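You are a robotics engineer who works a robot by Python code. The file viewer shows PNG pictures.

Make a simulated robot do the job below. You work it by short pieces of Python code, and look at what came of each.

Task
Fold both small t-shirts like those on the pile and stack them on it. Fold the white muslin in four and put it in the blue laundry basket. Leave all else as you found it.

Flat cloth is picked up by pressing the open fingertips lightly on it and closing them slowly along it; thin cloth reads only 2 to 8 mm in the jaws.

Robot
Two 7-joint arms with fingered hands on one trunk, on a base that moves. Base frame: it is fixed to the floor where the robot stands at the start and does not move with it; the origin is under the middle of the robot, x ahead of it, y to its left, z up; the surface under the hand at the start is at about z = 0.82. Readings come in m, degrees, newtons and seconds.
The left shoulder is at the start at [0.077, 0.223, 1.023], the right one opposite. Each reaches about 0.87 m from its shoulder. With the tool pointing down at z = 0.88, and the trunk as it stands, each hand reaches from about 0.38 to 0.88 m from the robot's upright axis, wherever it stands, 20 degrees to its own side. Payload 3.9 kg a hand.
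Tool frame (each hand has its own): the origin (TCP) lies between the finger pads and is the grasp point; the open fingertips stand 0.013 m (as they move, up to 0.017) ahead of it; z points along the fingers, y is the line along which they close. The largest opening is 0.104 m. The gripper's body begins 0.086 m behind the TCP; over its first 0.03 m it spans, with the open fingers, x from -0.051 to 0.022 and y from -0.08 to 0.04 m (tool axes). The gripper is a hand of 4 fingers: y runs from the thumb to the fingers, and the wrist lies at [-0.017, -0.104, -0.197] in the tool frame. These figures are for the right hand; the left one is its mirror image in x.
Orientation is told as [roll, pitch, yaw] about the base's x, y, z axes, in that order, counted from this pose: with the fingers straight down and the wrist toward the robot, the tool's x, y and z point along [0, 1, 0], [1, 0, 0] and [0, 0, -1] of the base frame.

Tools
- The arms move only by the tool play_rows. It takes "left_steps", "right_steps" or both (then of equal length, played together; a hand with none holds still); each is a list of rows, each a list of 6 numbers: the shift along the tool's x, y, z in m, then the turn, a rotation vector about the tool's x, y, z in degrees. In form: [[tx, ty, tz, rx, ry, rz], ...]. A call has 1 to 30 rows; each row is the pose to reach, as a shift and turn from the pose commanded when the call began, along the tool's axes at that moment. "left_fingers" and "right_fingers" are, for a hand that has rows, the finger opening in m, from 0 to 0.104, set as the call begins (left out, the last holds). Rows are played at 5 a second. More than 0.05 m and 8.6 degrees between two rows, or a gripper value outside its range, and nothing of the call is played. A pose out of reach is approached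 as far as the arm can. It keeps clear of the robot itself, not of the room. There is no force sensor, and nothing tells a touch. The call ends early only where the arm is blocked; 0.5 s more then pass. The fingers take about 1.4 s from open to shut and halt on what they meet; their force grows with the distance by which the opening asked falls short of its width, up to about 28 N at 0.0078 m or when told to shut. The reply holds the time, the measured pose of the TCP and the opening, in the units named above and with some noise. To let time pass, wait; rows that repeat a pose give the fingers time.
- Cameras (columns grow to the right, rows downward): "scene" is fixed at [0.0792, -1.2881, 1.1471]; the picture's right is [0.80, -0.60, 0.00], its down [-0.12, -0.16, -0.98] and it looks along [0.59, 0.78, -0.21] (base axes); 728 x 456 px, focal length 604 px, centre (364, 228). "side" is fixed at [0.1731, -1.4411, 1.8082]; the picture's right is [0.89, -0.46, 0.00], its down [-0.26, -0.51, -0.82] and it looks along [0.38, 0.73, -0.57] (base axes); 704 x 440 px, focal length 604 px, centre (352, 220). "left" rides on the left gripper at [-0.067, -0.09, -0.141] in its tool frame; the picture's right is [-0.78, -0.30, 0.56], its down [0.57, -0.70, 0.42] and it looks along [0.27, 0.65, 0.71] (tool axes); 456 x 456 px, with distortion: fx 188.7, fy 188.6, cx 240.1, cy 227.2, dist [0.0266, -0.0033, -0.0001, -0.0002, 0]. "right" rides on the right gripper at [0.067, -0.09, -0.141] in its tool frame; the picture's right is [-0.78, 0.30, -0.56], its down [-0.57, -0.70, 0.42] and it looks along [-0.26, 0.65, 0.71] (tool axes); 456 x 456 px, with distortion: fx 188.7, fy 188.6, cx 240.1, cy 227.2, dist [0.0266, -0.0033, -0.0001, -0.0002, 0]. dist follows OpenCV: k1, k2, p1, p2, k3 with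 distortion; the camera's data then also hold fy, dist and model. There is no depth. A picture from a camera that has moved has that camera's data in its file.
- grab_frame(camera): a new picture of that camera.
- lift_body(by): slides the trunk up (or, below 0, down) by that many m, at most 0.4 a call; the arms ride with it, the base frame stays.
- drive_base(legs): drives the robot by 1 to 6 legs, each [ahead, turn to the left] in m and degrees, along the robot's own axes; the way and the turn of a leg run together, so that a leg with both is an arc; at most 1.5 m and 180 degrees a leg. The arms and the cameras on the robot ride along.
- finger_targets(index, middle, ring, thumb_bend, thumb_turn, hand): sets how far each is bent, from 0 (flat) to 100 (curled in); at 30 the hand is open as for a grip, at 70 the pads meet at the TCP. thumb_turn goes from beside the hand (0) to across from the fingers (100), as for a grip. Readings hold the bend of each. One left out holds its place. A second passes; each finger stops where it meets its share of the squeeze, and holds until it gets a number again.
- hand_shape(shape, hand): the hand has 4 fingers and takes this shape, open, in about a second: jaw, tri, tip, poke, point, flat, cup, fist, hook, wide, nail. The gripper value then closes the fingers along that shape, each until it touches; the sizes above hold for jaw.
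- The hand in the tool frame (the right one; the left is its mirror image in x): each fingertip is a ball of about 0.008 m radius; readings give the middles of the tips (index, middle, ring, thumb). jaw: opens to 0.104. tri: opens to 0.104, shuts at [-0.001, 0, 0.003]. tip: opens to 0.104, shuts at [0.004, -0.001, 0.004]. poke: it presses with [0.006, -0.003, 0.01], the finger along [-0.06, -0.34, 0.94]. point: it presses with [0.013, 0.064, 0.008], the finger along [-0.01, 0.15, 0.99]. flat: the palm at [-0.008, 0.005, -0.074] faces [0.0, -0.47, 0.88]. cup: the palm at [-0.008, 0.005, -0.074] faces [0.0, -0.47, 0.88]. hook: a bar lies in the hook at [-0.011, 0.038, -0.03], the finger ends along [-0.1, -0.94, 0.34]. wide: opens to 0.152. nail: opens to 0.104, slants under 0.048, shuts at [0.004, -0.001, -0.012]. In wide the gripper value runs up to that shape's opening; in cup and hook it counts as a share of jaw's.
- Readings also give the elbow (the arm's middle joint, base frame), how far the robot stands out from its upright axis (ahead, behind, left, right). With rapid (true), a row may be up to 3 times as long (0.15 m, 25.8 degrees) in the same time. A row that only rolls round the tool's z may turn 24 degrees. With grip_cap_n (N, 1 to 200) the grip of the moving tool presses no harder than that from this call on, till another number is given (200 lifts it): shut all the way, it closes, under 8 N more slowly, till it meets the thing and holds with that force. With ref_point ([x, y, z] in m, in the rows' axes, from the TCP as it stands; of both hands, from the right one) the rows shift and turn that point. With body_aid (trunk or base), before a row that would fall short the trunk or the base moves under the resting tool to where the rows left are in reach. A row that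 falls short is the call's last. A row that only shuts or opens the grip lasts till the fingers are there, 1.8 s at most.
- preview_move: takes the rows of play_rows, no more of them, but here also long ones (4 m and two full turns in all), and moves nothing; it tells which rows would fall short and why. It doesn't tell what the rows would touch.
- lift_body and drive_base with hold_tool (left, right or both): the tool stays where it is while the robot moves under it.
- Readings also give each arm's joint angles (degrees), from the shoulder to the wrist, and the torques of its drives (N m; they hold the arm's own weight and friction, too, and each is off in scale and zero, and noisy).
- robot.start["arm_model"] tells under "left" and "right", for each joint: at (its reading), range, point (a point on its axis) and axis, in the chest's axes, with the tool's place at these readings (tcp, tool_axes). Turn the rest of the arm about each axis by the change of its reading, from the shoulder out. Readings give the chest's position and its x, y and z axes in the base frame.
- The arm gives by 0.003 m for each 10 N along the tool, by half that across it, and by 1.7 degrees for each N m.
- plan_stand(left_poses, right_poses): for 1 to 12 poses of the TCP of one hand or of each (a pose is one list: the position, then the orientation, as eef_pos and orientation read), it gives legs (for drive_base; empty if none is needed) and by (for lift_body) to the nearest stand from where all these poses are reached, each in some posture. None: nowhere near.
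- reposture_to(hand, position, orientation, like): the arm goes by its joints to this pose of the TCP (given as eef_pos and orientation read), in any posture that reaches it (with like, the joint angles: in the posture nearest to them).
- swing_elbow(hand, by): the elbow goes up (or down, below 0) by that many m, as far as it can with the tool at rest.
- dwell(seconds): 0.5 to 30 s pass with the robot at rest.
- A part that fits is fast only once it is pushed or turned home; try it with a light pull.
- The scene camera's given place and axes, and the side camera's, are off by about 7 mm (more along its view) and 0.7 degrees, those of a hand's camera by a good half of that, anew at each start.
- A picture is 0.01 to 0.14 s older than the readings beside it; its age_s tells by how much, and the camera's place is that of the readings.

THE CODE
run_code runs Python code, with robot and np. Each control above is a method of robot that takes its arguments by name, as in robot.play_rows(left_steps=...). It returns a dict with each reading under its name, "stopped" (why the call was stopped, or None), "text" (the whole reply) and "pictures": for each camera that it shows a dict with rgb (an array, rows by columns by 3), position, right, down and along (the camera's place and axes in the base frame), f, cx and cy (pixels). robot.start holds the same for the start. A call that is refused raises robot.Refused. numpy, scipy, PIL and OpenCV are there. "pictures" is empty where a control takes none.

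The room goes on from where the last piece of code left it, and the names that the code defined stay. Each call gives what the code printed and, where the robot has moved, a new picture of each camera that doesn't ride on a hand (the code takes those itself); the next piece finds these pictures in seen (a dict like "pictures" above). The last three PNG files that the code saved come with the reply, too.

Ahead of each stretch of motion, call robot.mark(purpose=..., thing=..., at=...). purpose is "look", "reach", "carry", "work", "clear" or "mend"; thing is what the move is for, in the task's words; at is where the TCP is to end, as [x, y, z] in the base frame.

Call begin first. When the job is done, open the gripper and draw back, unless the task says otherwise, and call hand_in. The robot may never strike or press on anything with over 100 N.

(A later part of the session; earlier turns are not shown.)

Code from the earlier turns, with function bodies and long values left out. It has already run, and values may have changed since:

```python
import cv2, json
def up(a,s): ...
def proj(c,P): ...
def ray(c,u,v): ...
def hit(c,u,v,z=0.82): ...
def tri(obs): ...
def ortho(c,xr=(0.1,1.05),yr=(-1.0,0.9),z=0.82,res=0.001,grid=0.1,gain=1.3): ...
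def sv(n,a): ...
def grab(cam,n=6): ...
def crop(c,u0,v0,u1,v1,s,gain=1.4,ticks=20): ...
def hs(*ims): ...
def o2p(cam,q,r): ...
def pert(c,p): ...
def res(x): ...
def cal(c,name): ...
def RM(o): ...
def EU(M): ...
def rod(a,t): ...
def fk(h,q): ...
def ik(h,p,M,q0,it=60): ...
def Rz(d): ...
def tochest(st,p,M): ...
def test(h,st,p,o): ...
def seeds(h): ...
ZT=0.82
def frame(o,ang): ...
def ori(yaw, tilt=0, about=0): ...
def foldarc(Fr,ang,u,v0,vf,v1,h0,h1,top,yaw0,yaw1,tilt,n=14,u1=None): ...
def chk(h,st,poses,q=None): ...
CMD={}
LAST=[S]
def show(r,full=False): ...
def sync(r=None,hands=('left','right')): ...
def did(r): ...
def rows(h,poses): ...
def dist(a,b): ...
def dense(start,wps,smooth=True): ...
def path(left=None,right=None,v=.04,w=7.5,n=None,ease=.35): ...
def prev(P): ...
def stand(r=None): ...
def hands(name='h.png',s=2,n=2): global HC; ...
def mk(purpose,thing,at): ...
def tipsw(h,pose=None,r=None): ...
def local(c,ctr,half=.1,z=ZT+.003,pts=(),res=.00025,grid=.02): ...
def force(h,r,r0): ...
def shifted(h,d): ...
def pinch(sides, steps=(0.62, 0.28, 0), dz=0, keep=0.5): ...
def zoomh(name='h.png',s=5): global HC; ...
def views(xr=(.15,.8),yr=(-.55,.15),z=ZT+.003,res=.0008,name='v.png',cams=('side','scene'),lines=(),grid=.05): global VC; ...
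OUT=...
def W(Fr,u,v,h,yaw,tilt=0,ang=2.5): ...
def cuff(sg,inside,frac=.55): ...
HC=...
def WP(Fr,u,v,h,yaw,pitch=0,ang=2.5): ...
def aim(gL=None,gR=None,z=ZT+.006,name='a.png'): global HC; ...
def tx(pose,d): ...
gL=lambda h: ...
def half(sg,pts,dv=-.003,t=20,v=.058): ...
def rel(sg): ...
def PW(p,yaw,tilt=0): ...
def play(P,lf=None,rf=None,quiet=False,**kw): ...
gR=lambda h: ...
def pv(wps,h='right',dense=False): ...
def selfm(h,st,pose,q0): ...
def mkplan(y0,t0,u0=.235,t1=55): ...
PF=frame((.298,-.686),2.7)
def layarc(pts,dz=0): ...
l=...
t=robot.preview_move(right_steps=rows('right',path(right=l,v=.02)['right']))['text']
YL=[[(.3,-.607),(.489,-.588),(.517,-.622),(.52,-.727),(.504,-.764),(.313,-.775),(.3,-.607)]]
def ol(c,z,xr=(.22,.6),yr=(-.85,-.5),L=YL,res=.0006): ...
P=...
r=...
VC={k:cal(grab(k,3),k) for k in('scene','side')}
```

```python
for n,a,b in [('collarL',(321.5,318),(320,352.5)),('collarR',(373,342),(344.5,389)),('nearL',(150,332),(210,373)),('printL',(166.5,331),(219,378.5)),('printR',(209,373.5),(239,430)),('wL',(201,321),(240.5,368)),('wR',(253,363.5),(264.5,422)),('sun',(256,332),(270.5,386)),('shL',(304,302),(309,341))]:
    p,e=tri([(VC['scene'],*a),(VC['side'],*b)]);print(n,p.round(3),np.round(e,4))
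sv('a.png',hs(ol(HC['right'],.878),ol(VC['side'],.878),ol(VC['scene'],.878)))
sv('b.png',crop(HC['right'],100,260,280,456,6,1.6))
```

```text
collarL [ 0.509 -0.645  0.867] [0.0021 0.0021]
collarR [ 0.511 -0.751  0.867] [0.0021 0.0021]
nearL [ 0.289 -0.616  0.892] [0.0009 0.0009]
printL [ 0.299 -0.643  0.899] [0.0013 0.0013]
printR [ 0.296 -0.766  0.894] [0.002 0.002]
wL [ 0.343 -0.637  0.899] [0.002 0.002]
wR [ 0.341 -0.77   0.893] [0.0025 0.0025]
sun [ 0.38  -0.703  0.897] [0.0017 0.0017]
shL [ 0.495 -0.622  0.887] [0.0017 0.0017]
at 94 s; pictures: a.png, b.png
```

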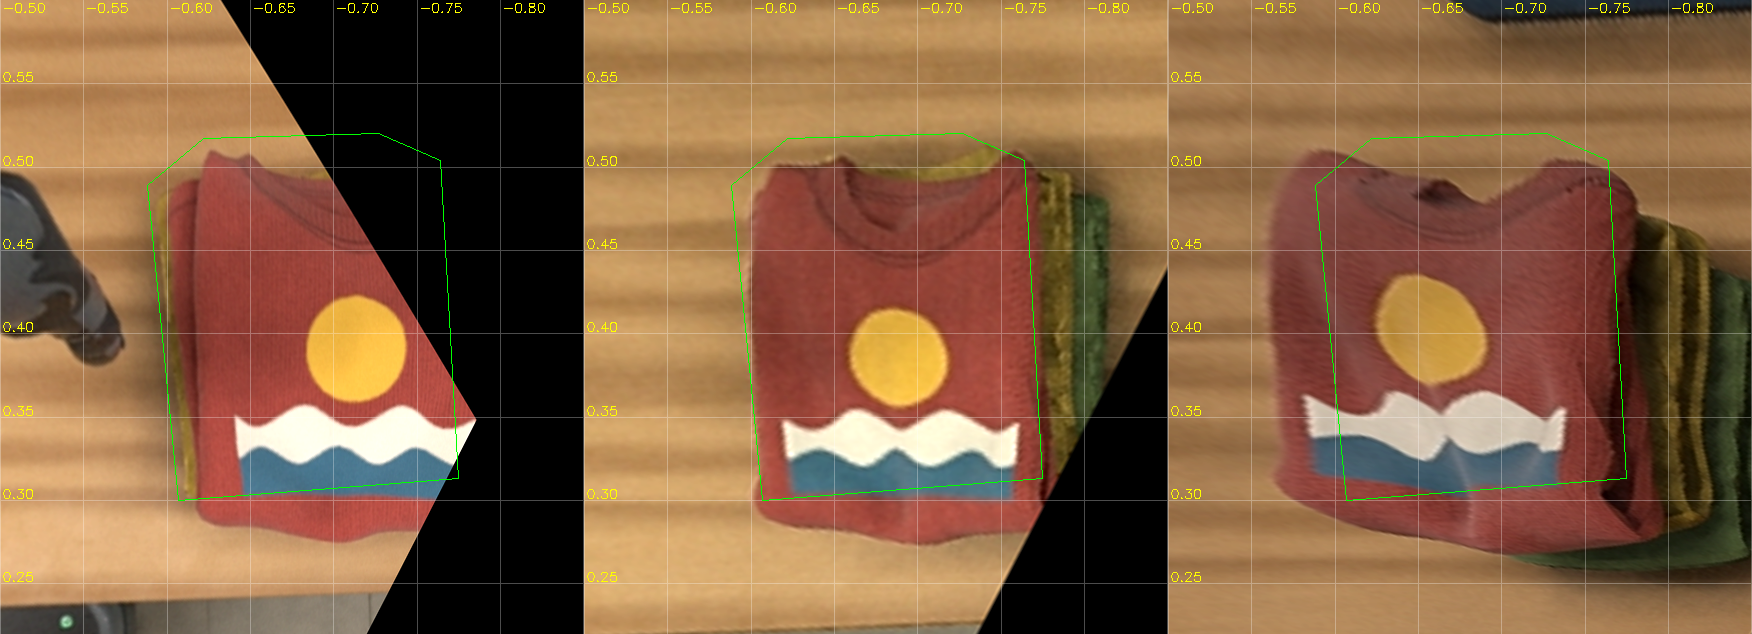

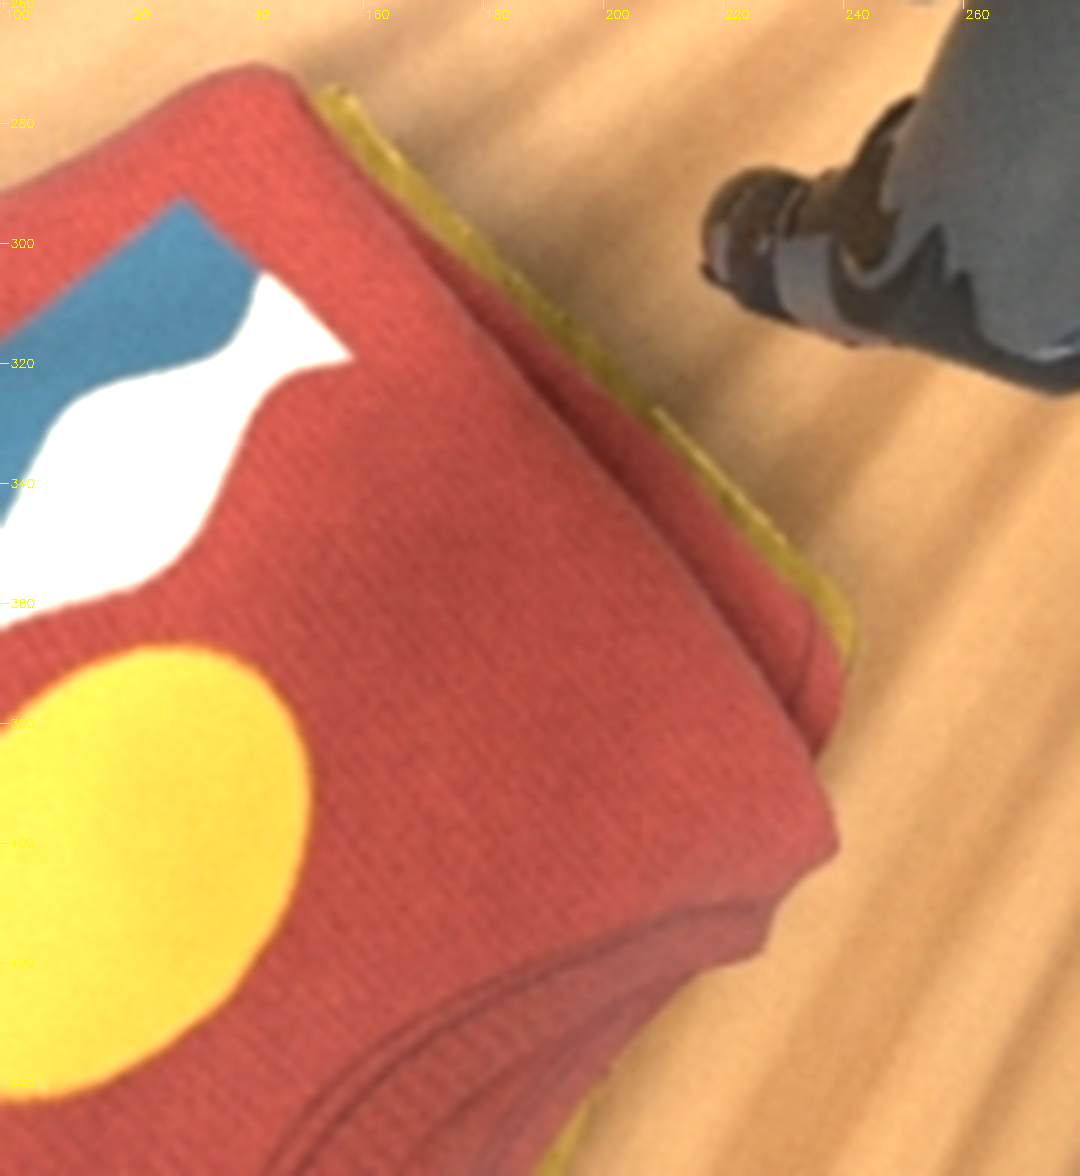

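```python
a=[PW((.25,-.64,.96),55,5),PW((.20,-.695,.90),8,0),PW((.198,-.697,.871),2.7,0)]
b=[PW((.232,-.69,.872),2.7,0)]
c=[PW((.215,-.685,.90),2.7,0),PW((.26,-.60,.98),5,0)]
r=prev({'right':a+b+c})
if 'every row' in r['text']:
    mk('mend','red t-shirt overhanging the pile',b[0][0])
    play(path(right=a,v=.03,w=8),rf=.1,quiet=True);play(path(right=b,v=.008),quiet=True)
    sv('b.png',crop(grab('scene',2),60,250,400,456,4,1.6))
    mk('clear','red t-shirt on the pile',c[-1][0]);play(path(right=c,v=.03),rf=.036)
VC={k:cal(grab(k,3),k) for k in('scene','side','right')}
sv('a.png',hs(ol(VC['right'],.89),ol(VC['side'],.89),crop(VC['scene'],140,270,400,450,3,1.6)))
```

```text
preview: every row is in reach
right fingertips at the last pose, as now bent (base frame): [[0.287, -0.59, 0.975], [0.289, -0.609, 0.975], [0.291, -0.63, 0.979], [0.231, -0.603, 0.977]]
t=101.4 stopped: None chest [-0.083 -0.202  1.264] base [-0.085, -0.2032, 1.4]
left p=[0.48, 0.139, 1.0187] o=[-0.2, -0.3, -15.0] w=0.0376 elbow=[0.05 0.3  1.2 ] err(mm)=[ 0.  -1.  -1.3]
right p=[0.2614, -0.6009, 0.9793] o=[0.5, 0.4, 5.1] w=0.0354 elbow=[ 0.   -0.61  1.49] err(mm)=[ 1.4 -0.9 -0.7]
at 101 s; pictures: scene, side, b.png, a.png
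```

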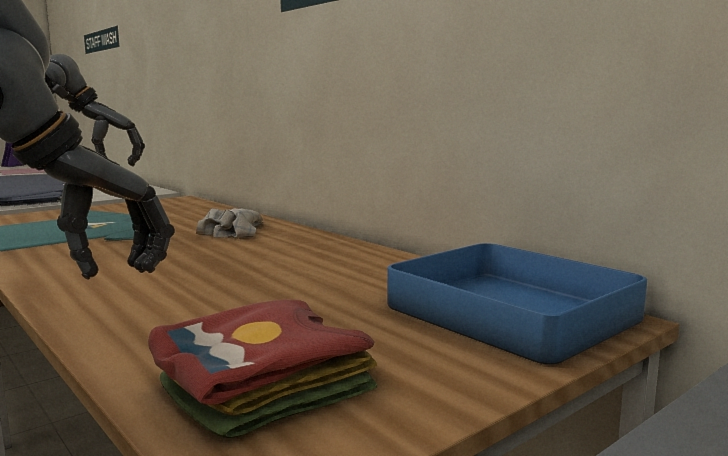

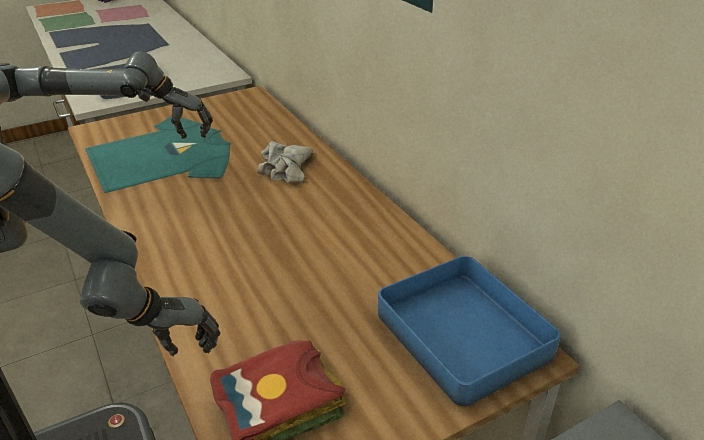

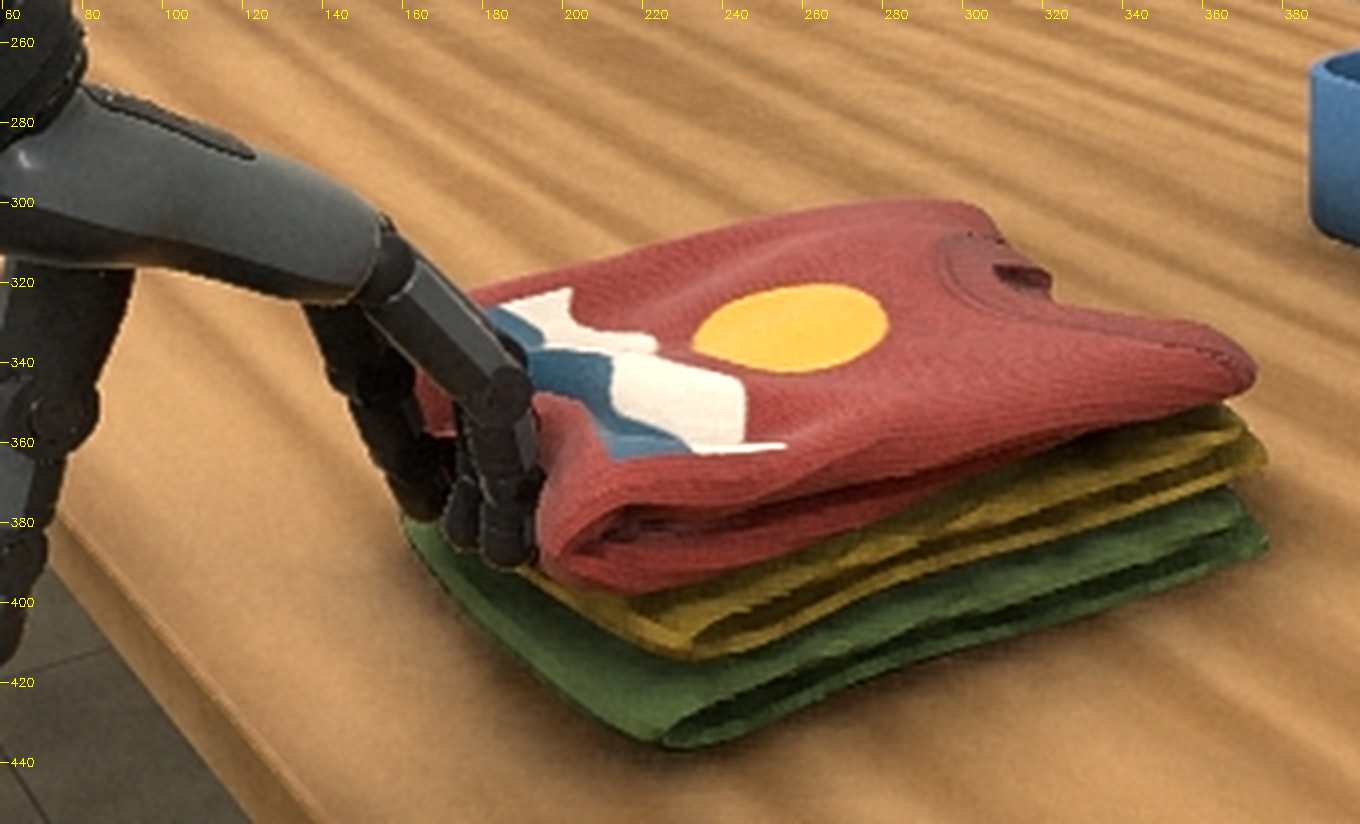

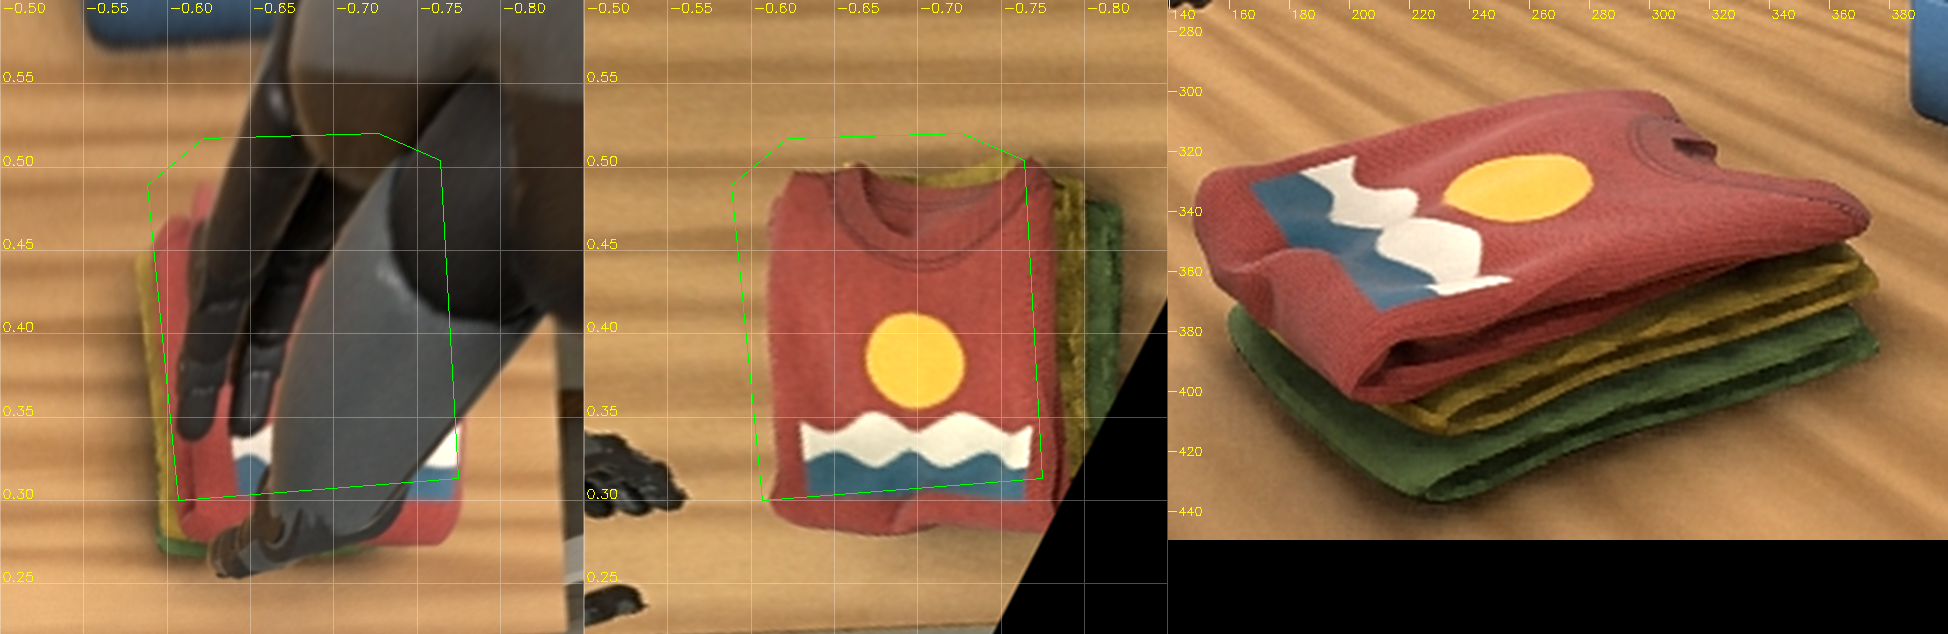

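```python
print(LAST[0]['right_joint angles'])
TF=frame((.2095,.4395),2.4)
tL=lambda h,yaw=20:WP(TF,.392,.13,h,yaw,0,2.4); tR=lambda h,yaw=0:WP(TF,.392,-.13,h,yaw,0,2.4)
qA=np.radians([40,35,-55,90,30,-70,40])
def best(h,st,p,q=qA):
    q,e,mg,ps=ik(h,*tochest(st,*p),q.copy());return '--' if e>.002 else '%.0f/j%d/e%.0f'%(mg.min(),mg.argmin()+1,np.degrees(q[3]))
for th,d,hd in [(50,.25,50),(55,.28,55),(55,.33,55),(60,.3,60),(60,.3,40),(60,.35,60),(60,.35,40),(65,.35,35),(50,.32,50)]:
    st=(-.084+d*np.cos(np.radians(th)),-.202+d*np.sin(np.radians(th)),hd,1.263)
    print(th,d,hd,np.round(st[:2],2),'L',best('left',st,tL(.012)),best('left',st,tL(.012,35)),'R',best('right',st,tR(.012,-15)),best('right',st,tR(.012,0)),best('right',st,tR(.012,15)))
views(xr=(.15,.95),yr=(0,.85),cams=('side','left'),lines=[[TF(u,v,0) for u,v in OUT]],res=.001)
```

```text
[4.9, 144.5, -44.5, 143.6, 165.0, 8.6, -41.4]
50 0.25 50 [ 0.08 -0.01] L -- -- R 18/j6/e78 26/j6/e86 35/j6/e92
55 0.28 55 [0.08 0.03] L -- -- R 17/j6/e91 25/j6/e98 35/j6/e103
55 0.33 55 [0.11 0.07] L 18/j2/e22 19/j2/e28 R 16/j6/e99 23/j6/e107 32/j4/e112
60 0.3 60 [0.07 0.06] L -- -- R 16/j6/e100 26/j6/e107 34/j4/e110
60 0.3 40 [0.07 0.06] L 40/j2/e45 38/j2/e44 R 20/j6/e82 28/j6/e89 38/j6/e94
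60 0.35 60 [0.09 0.1 ] L -- -- R 16/j6/e109 25/j6/e115 26/j4/e118
60 0.35 40 [0.09 0.1 ] L 45/j2/e64 43/j2/e63 R 18/j6/e92 26/j6/e99 36/j6/e104
65 0.35 35 [0.06 0.12] L 47/j2/e64 45/j2/e63 R 21/j6/e88 29/j6/e95 40/j6/e99
50 0.32 50 [0.12 0.04] L 35/j2/e45 34/j2/e46 R 16/j6/e92 22/j6/e99 31/j6/e105
at 101 s; pictures: v.png
```

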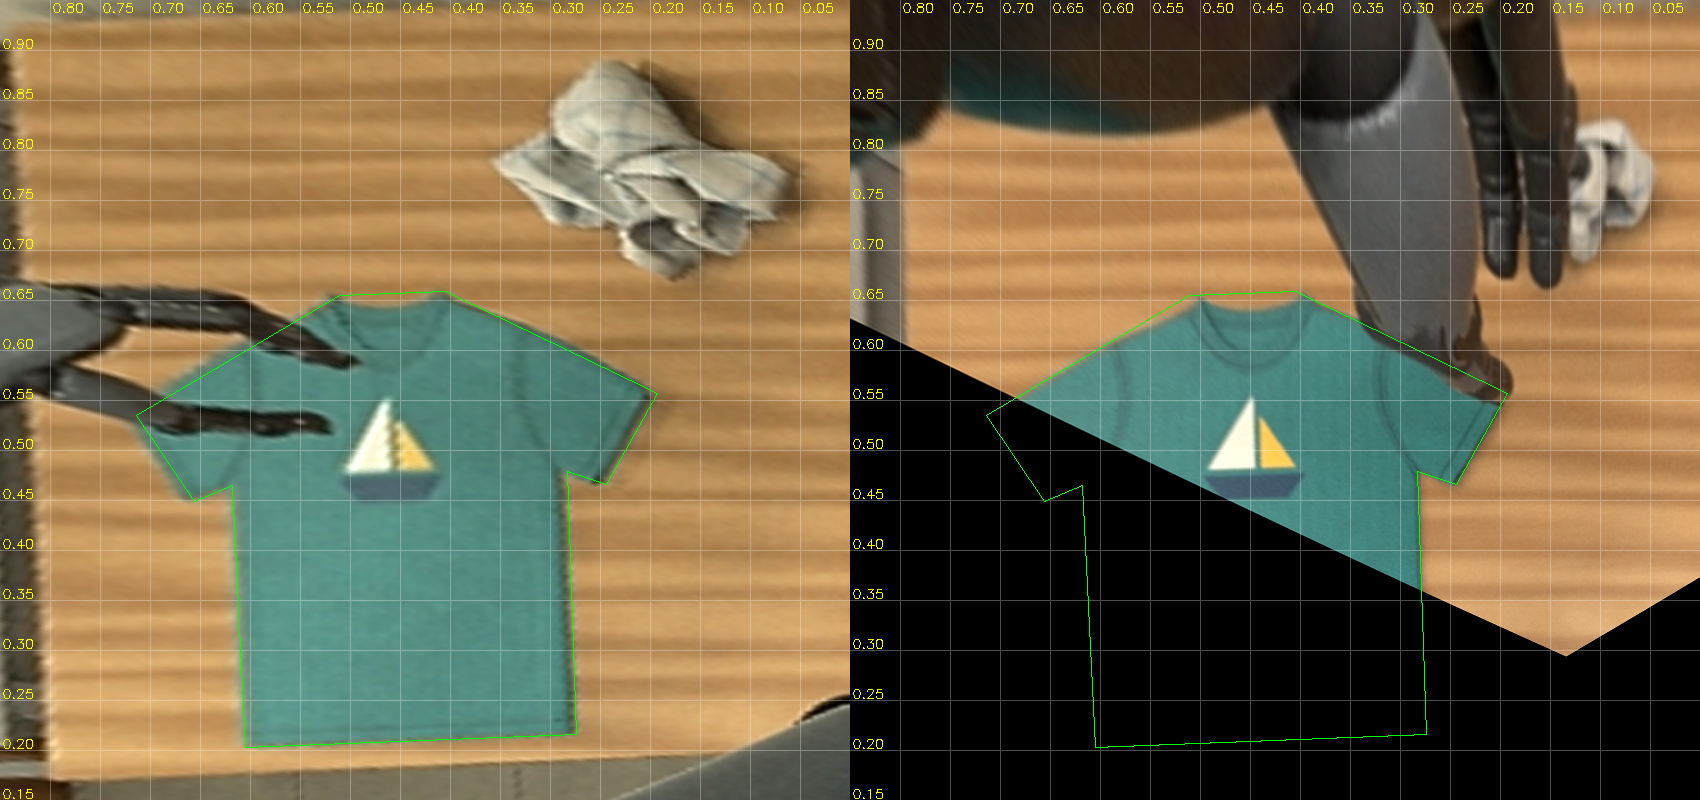

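```python
def simlegs(st,legs):
    x,y,th=st[:3]
    for d,a in legs:
        k=d if a==0 else d*np.sin(np.radians(a)/2)/(np.radians(a)/2)
        x+=k*np.cos(np.radians(th+a/2));y+=k*np.sin(np.radians(th+a/2));th+=a
    return (x,y,th,st[3])
def ride(pose,sa,sb):
    p,M=tochest(sa,*pose);B=Rz(sb[2]);return (B@p+[sb[0],sb[1],sb[3]],B@M)
legs=[[0,68],[.2,0],[.125,-34]];s1=simlegs(stand(),legs);print(s1)
print(best('left',s1,tL(.012)),best('right',s1,tR(.012,-5)))
pr=ride(tR(.17,0),s1,stand());print(pr[0],EU(pr[1]))
q,e,mg,ps=ik('right',*tochest(stand(),*pr),qA.copy());print(np.degrees(q).round(),e)
mk('reach','teal t-shirt, shoulders',tR(.17)[0])
r=did(robot.reposture_to(hand='right',position=pr[0].tolist(),orientation=EU(pr[1]).tolist(),like=np.degrees(q).tolist()))
r=did(robot.drive_base(legs=legs));show(r,True);print(stand())
hands()
```

```text
(np.float64(0.06395511215159852), np.float64(0.08256813247044098), np.float64(35.151720395796346), 1.2639)
47/j2/e59 27/j6/e87
[ 0.50321474 -0.30320472  0.99      ] [  0.    0.  -31.6]
[ 57.  48. -69. 112.  34. -97. 105.] 9.54338412542144e-17
t=112.5 stopped: None chest [0.061 0.084 1.264] base [0.0614, 0.0852, 35.8]
left p=[0.3322, 0.6831, 1.0192] o=[-0.2, -0.2, 19.4] w=0.0376 elbow=[-0.11  0.57  1.2 ] err(mm)=[0. 0. 0.]
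   q [15.5, 77.4, -20.4, 116.8, 63.7, -55.7, 23.2] 
   tau [12.32, 9.55, 13.64, 2.81, -1.31, 0.75, -0.04] 
   tips [[-0.0087, 0.026, 0.0052], [0.0119, 0.0255, 0.0042], [0.0316, 0.026, -0.0001], [-0.0006, -0.0262, 0.0026]] [56.0, 56.0, 56.0, 56.0, 100.0]
right p=[0.6026, 0.3316, 0.9902] o=[0.1, 0.0, 2.6] w=0.0354 elbow=[ 0.53 -0.04  1.17] err(mm)=[0. 0. 0.]
   q [55.3, 46.3, -66.1, 111.2, 32.7, -97.9, 103.7] 
   tau [14.86, 3.73, 8.23, 2.63, -1.22, 0.04, 0.03] 
   tips [[0.0095, 0.0262, 0.0049], [-0.011, 0.0248, 0.0041], [-0.0327, 0.0252, -0.0003], [0.0, -0.0263, 0.0033]] [56.0, 57.0, 56.0, 57.0, 100.0]
(0.061, 0.0837, np.float64(35.578307893513006), 1.2637)
at 112 s; pictures: scene, side, h.png
```

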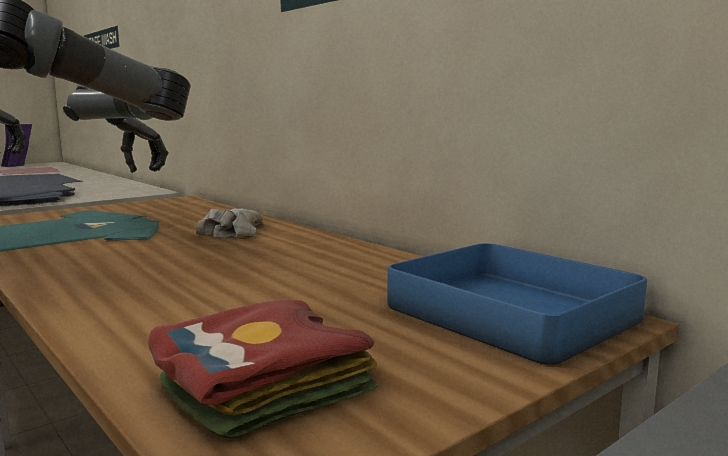

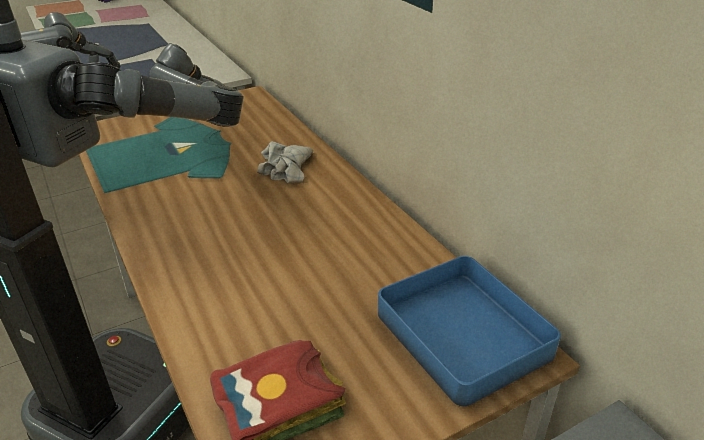

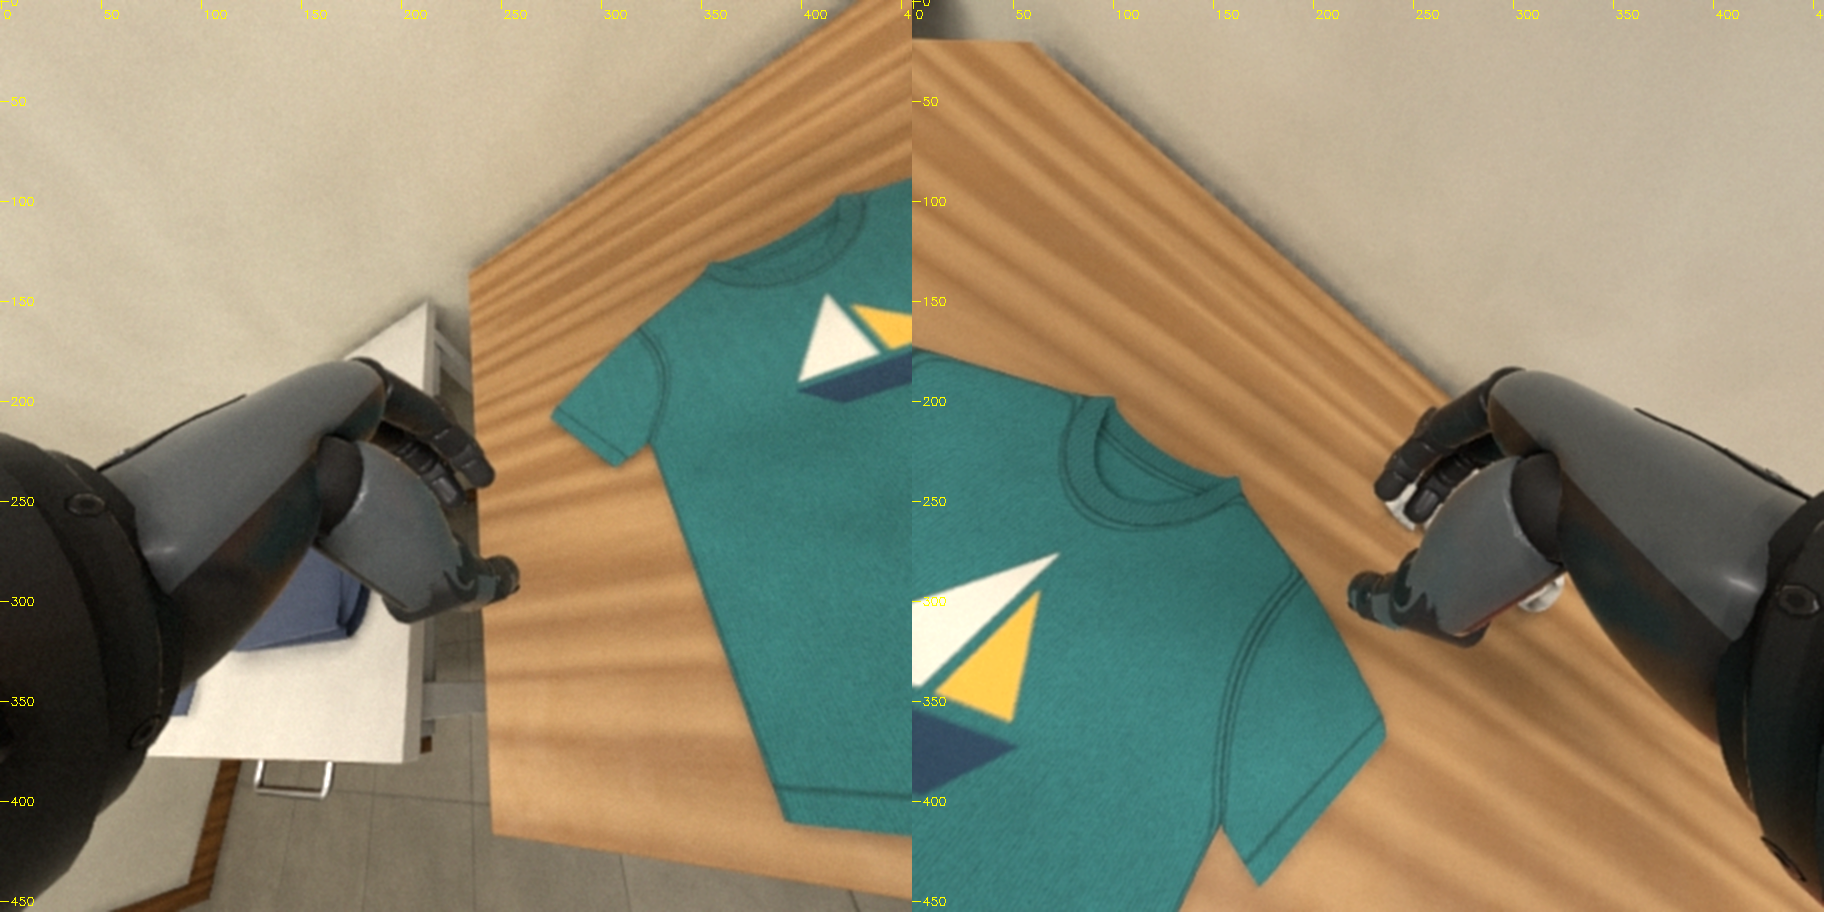

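```python
tL=lambda h:WP(TF,.386,.142,h,22,0,2.4); tR=lambda h:WP(TF,.386,-.144,h,-13,0,2.4)
P=path(left=[WP(TF,.32,.165,.11,21,0,2.4),tL(.04)],right=[WP(TF,.386,-.135,.10,-7,0,2.4),tR(.04)],v=.035)
up=lambda sg,yw:[WP(TF,.36,sg*.144,.10,yw,0,2.4),WP(TF,.27,sg*.144,.28,yw*.7+6,-10,2.4),WP(TF,.2,sg*.144,.45,yw*.3+12,-20,2.4)]
r=prev({'left':P['left']+[tL(.012)]+up(1,22),'right':P['right']+[tR(.012)]+up(-1,-13)})
if 'every row' in r['text']:
    mk('reach','teal t-shirt, shoulders',tR(.04)[0])
    r=play(P,lf=.032,rf=.032);r0=r;aim(tL(.012),tR(.012),z=ZT+.003)
```

```text
preview: every row is in reach
left fingertips at the last pose, as now bent (base frame): [[0.431, 0.592, 1.276], [0.424, 0.611, 1.274], [0.416, 0.63, 1.275], [0.381, 0.582, 1.258]]
right fingertips at the last pose, as now bent (base frame): [[0.439, 0.318, 1.275], [0.442, 0.298, 1.275], [0.445, 0.278, 1.28], [0.393, 0.3, 1.258]]
t=115.5 stopped: None chest [0.061 0.084 1.264] base [0.0614, 0.0852, 35.8]
left p=[0.59, 0.5976, 0.8603] o=[0.0, 0.0, 24.2] w=0.0312 elbow=[0.15 0.5  1.1 ] err(mm)=[0.8 0.1 0.3]
right p=[0.6017, 0.3114, 0.8598] o=[-0.1, 0.1, -10.5] w=0.0328 elbow=[ 0.5  -0.03  1.12] err(mm)=[ 0.5 -0.4 -0.2]
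at 115 s; pictures: scene, side, a.png
```

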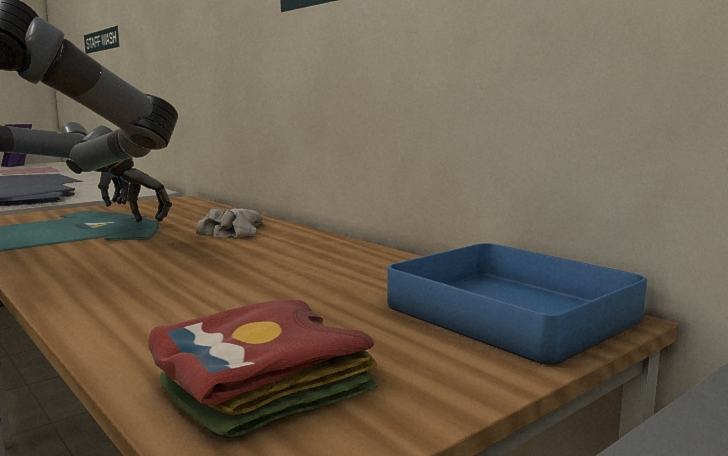

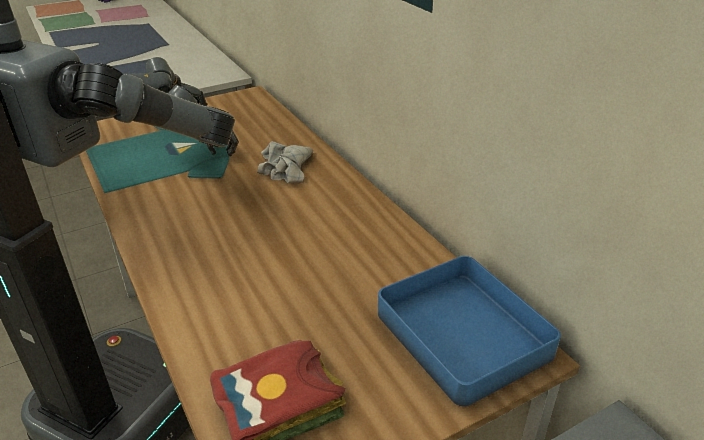

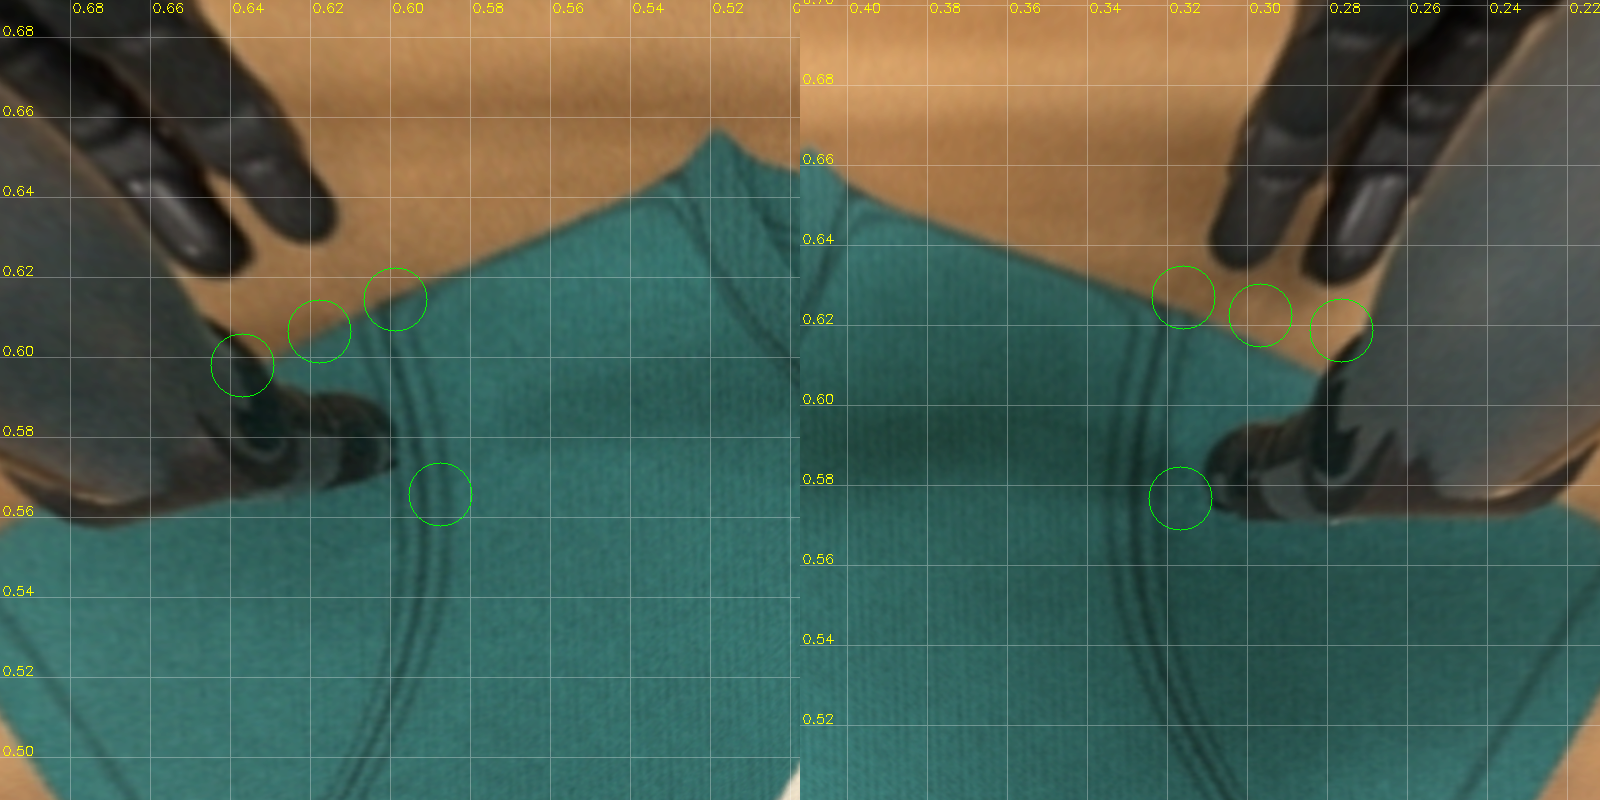

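```python
tL=lambda h:WP(TF,.395,.145,h,22,0,2.4); tR=lambda h:WP(TF,.393,-.145,h,-15,0,2.4)
r=play(path(left=[tL(.011)],right=[tR(.012)],v=.009));print([force(h,r,r0) for h in('left','right')])
mk('work','pinch shoulders of teal t-shirt',tR(.012)[0])
r=pinch({'left':(.032,-1),'right':(.032,-1)},steps=(.5,0),dz=-.001,keep=.35);show(r)
print([force(h,r,r0) for h in('left','right')]);zoomh()
```

```text
t=117.4 stopped: None chest [0.06  0.083 1.263] base [0.0614, 0.0852, 35.8]
left p=[0.5983, 0.6009, 0.8321] o=[0.0, 0.0, 24.2] w=0.0315 elbow=[0.17 0.49 1.1 ] err(mm)=[ 0.2 -0.   1.1]
right p=[0.608, 0.3124, 0.8361] o=[0.2, 0.4, -12.6] w=0.0329 elbow=[ 0.5  -0.02  1.11] err(mm)=[-0.2  1.3  4.1]
[array([-0.2,  0.8,  2.4]), array([-1. ,  1.5,  8. ])]
t=119.4 stopped: None chest [0.061 0.083 1.263] base [0.0614, 0.0852, 35.8]
left p=[0.5898, 0.5966, 0.8321] o=[-0.1, -0.2, 24.2] w=0.0000 elbow=[0.15 0.49 1.1 ] err(mm)=[1.9 0.3 2.1]
right p=[0.5994, 0.3141, 0.8351] o=[0.3, -0.3, -12.8] w=0.0053 elbow=[ 0.5  -0.02  1.11] err(mm)=[2.1 0.6 4.1]
[array([-0.2,  0.5,  6.1]), array([ 3.7, -1.7,  7. ])]
at 119 s; pictures: scene, side, h.png
```

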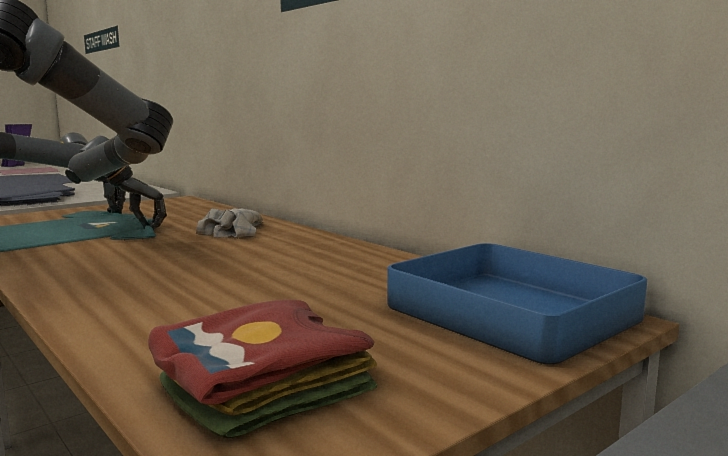

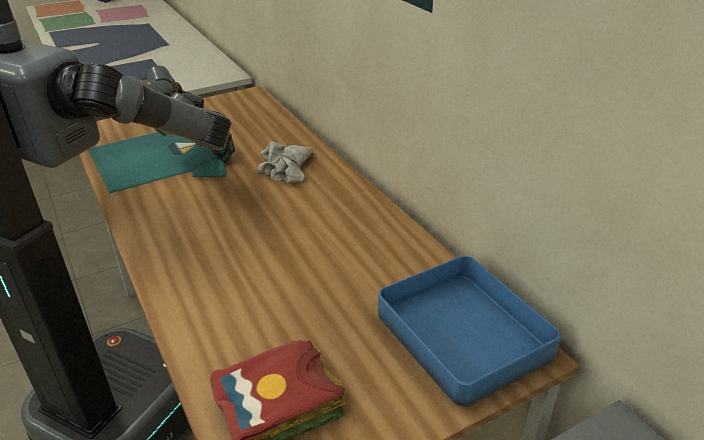

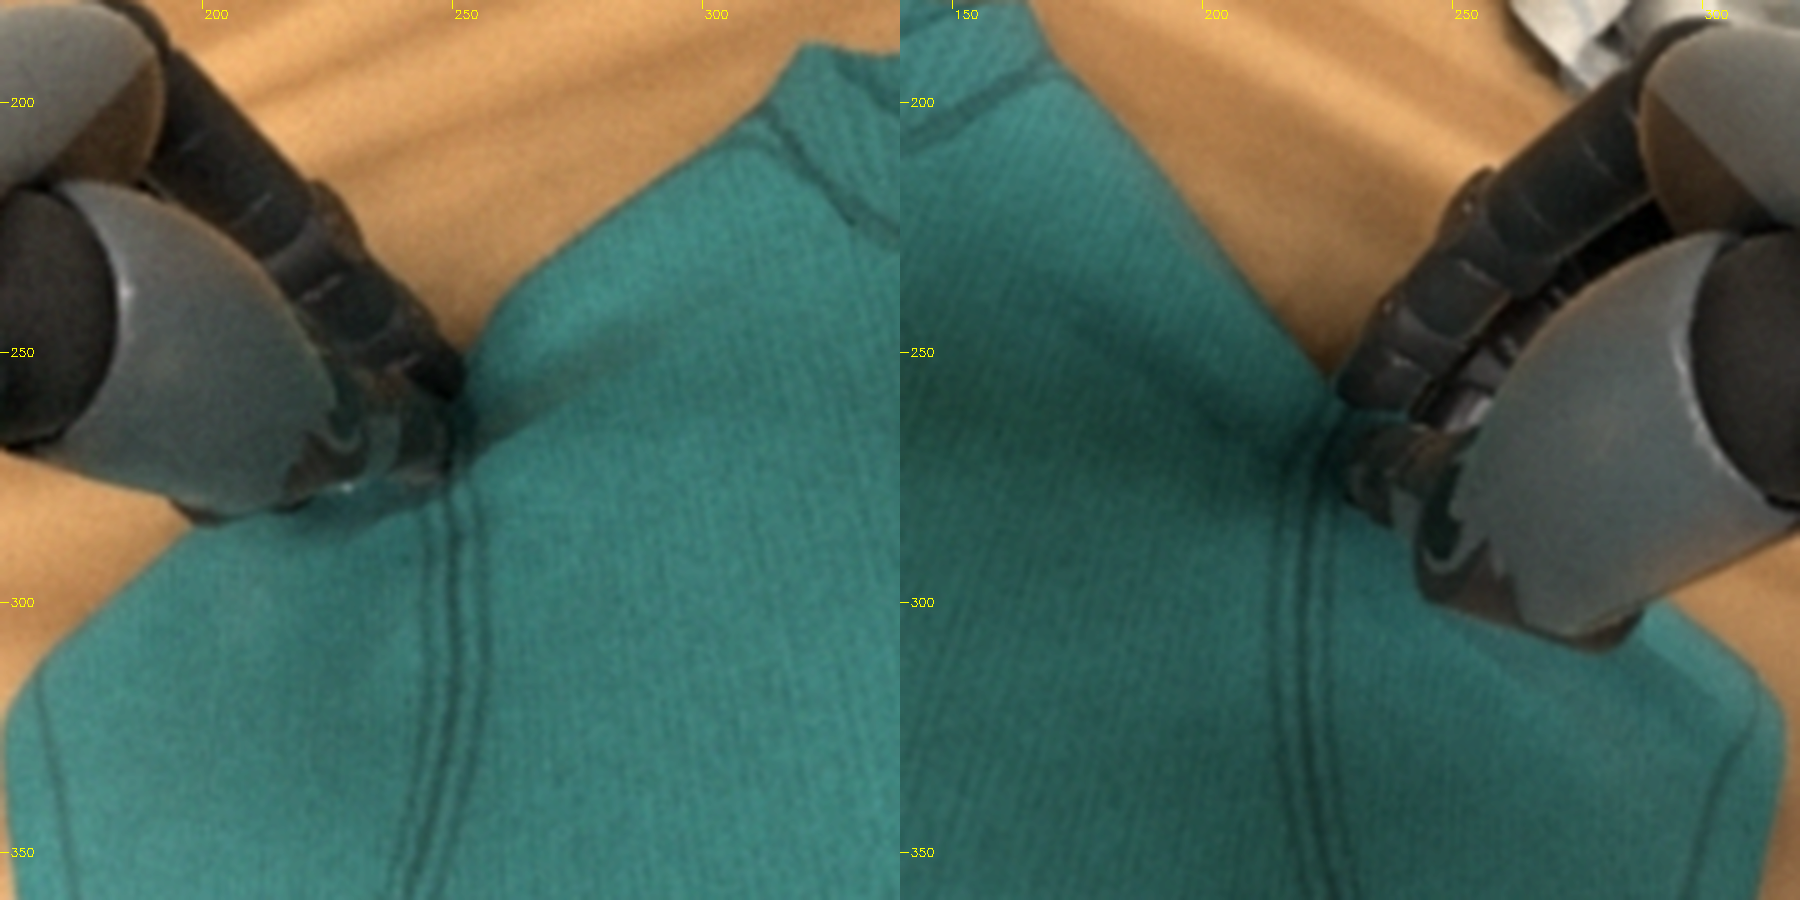

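```python
def pair(c,hd,half,yl=0,yr=0,tilt=0):
    c=np.array(c,float);n=Rz(hd)@[0,1,0]
    return (c+half*n,ori(hd+yl,tilt,hd+90)),(c-half*n,ori(hd+yr,tilt,hd+90))
def pairs(L):
    x=[pair(*a) for a in L];return dict(left=[a for a,b in x],right=[b for a,b in x])
c0=(CMD['left'][0]+CMD['right'][0])/2;print(c0,np.linalg.norm(CMD['left'][0]-CMD['right'][0]))
mk('carry','teal t-shirt, to turn it over',[.28,-.3,.84])
r=play(path(**pairs([((.585,.455,.88),2.2,.142,16,-11,0),((.565,.452,.95),2.4,.143,8,-5,0)]),v=.02));hands()
```

```text
[0.59258943 0.45490722 0.8305    ] 0.28291786973564736
t=122.1 stopped: None chest [0.061 0.084 1.264] base [0.0614, 0.0852, 35.8]
left p=[0.5595, 0.5942, 0.9498] o=[0.1, 0.0, 10.5] w=0.0000 elbow=[0.1  0.55 1.14] err(mm)=[ 0.5 -0.7 -0.2]
right p=[0.5705, 0.3098, 0.9495] o=[0.1, -0.2, -2.6] w=0.0000 elbow=[ 0.52 -0.05  1.14] err(mm)=[-0.5  0.7 -0.5]
at 122 s; pictures: scene, side, h.png
```

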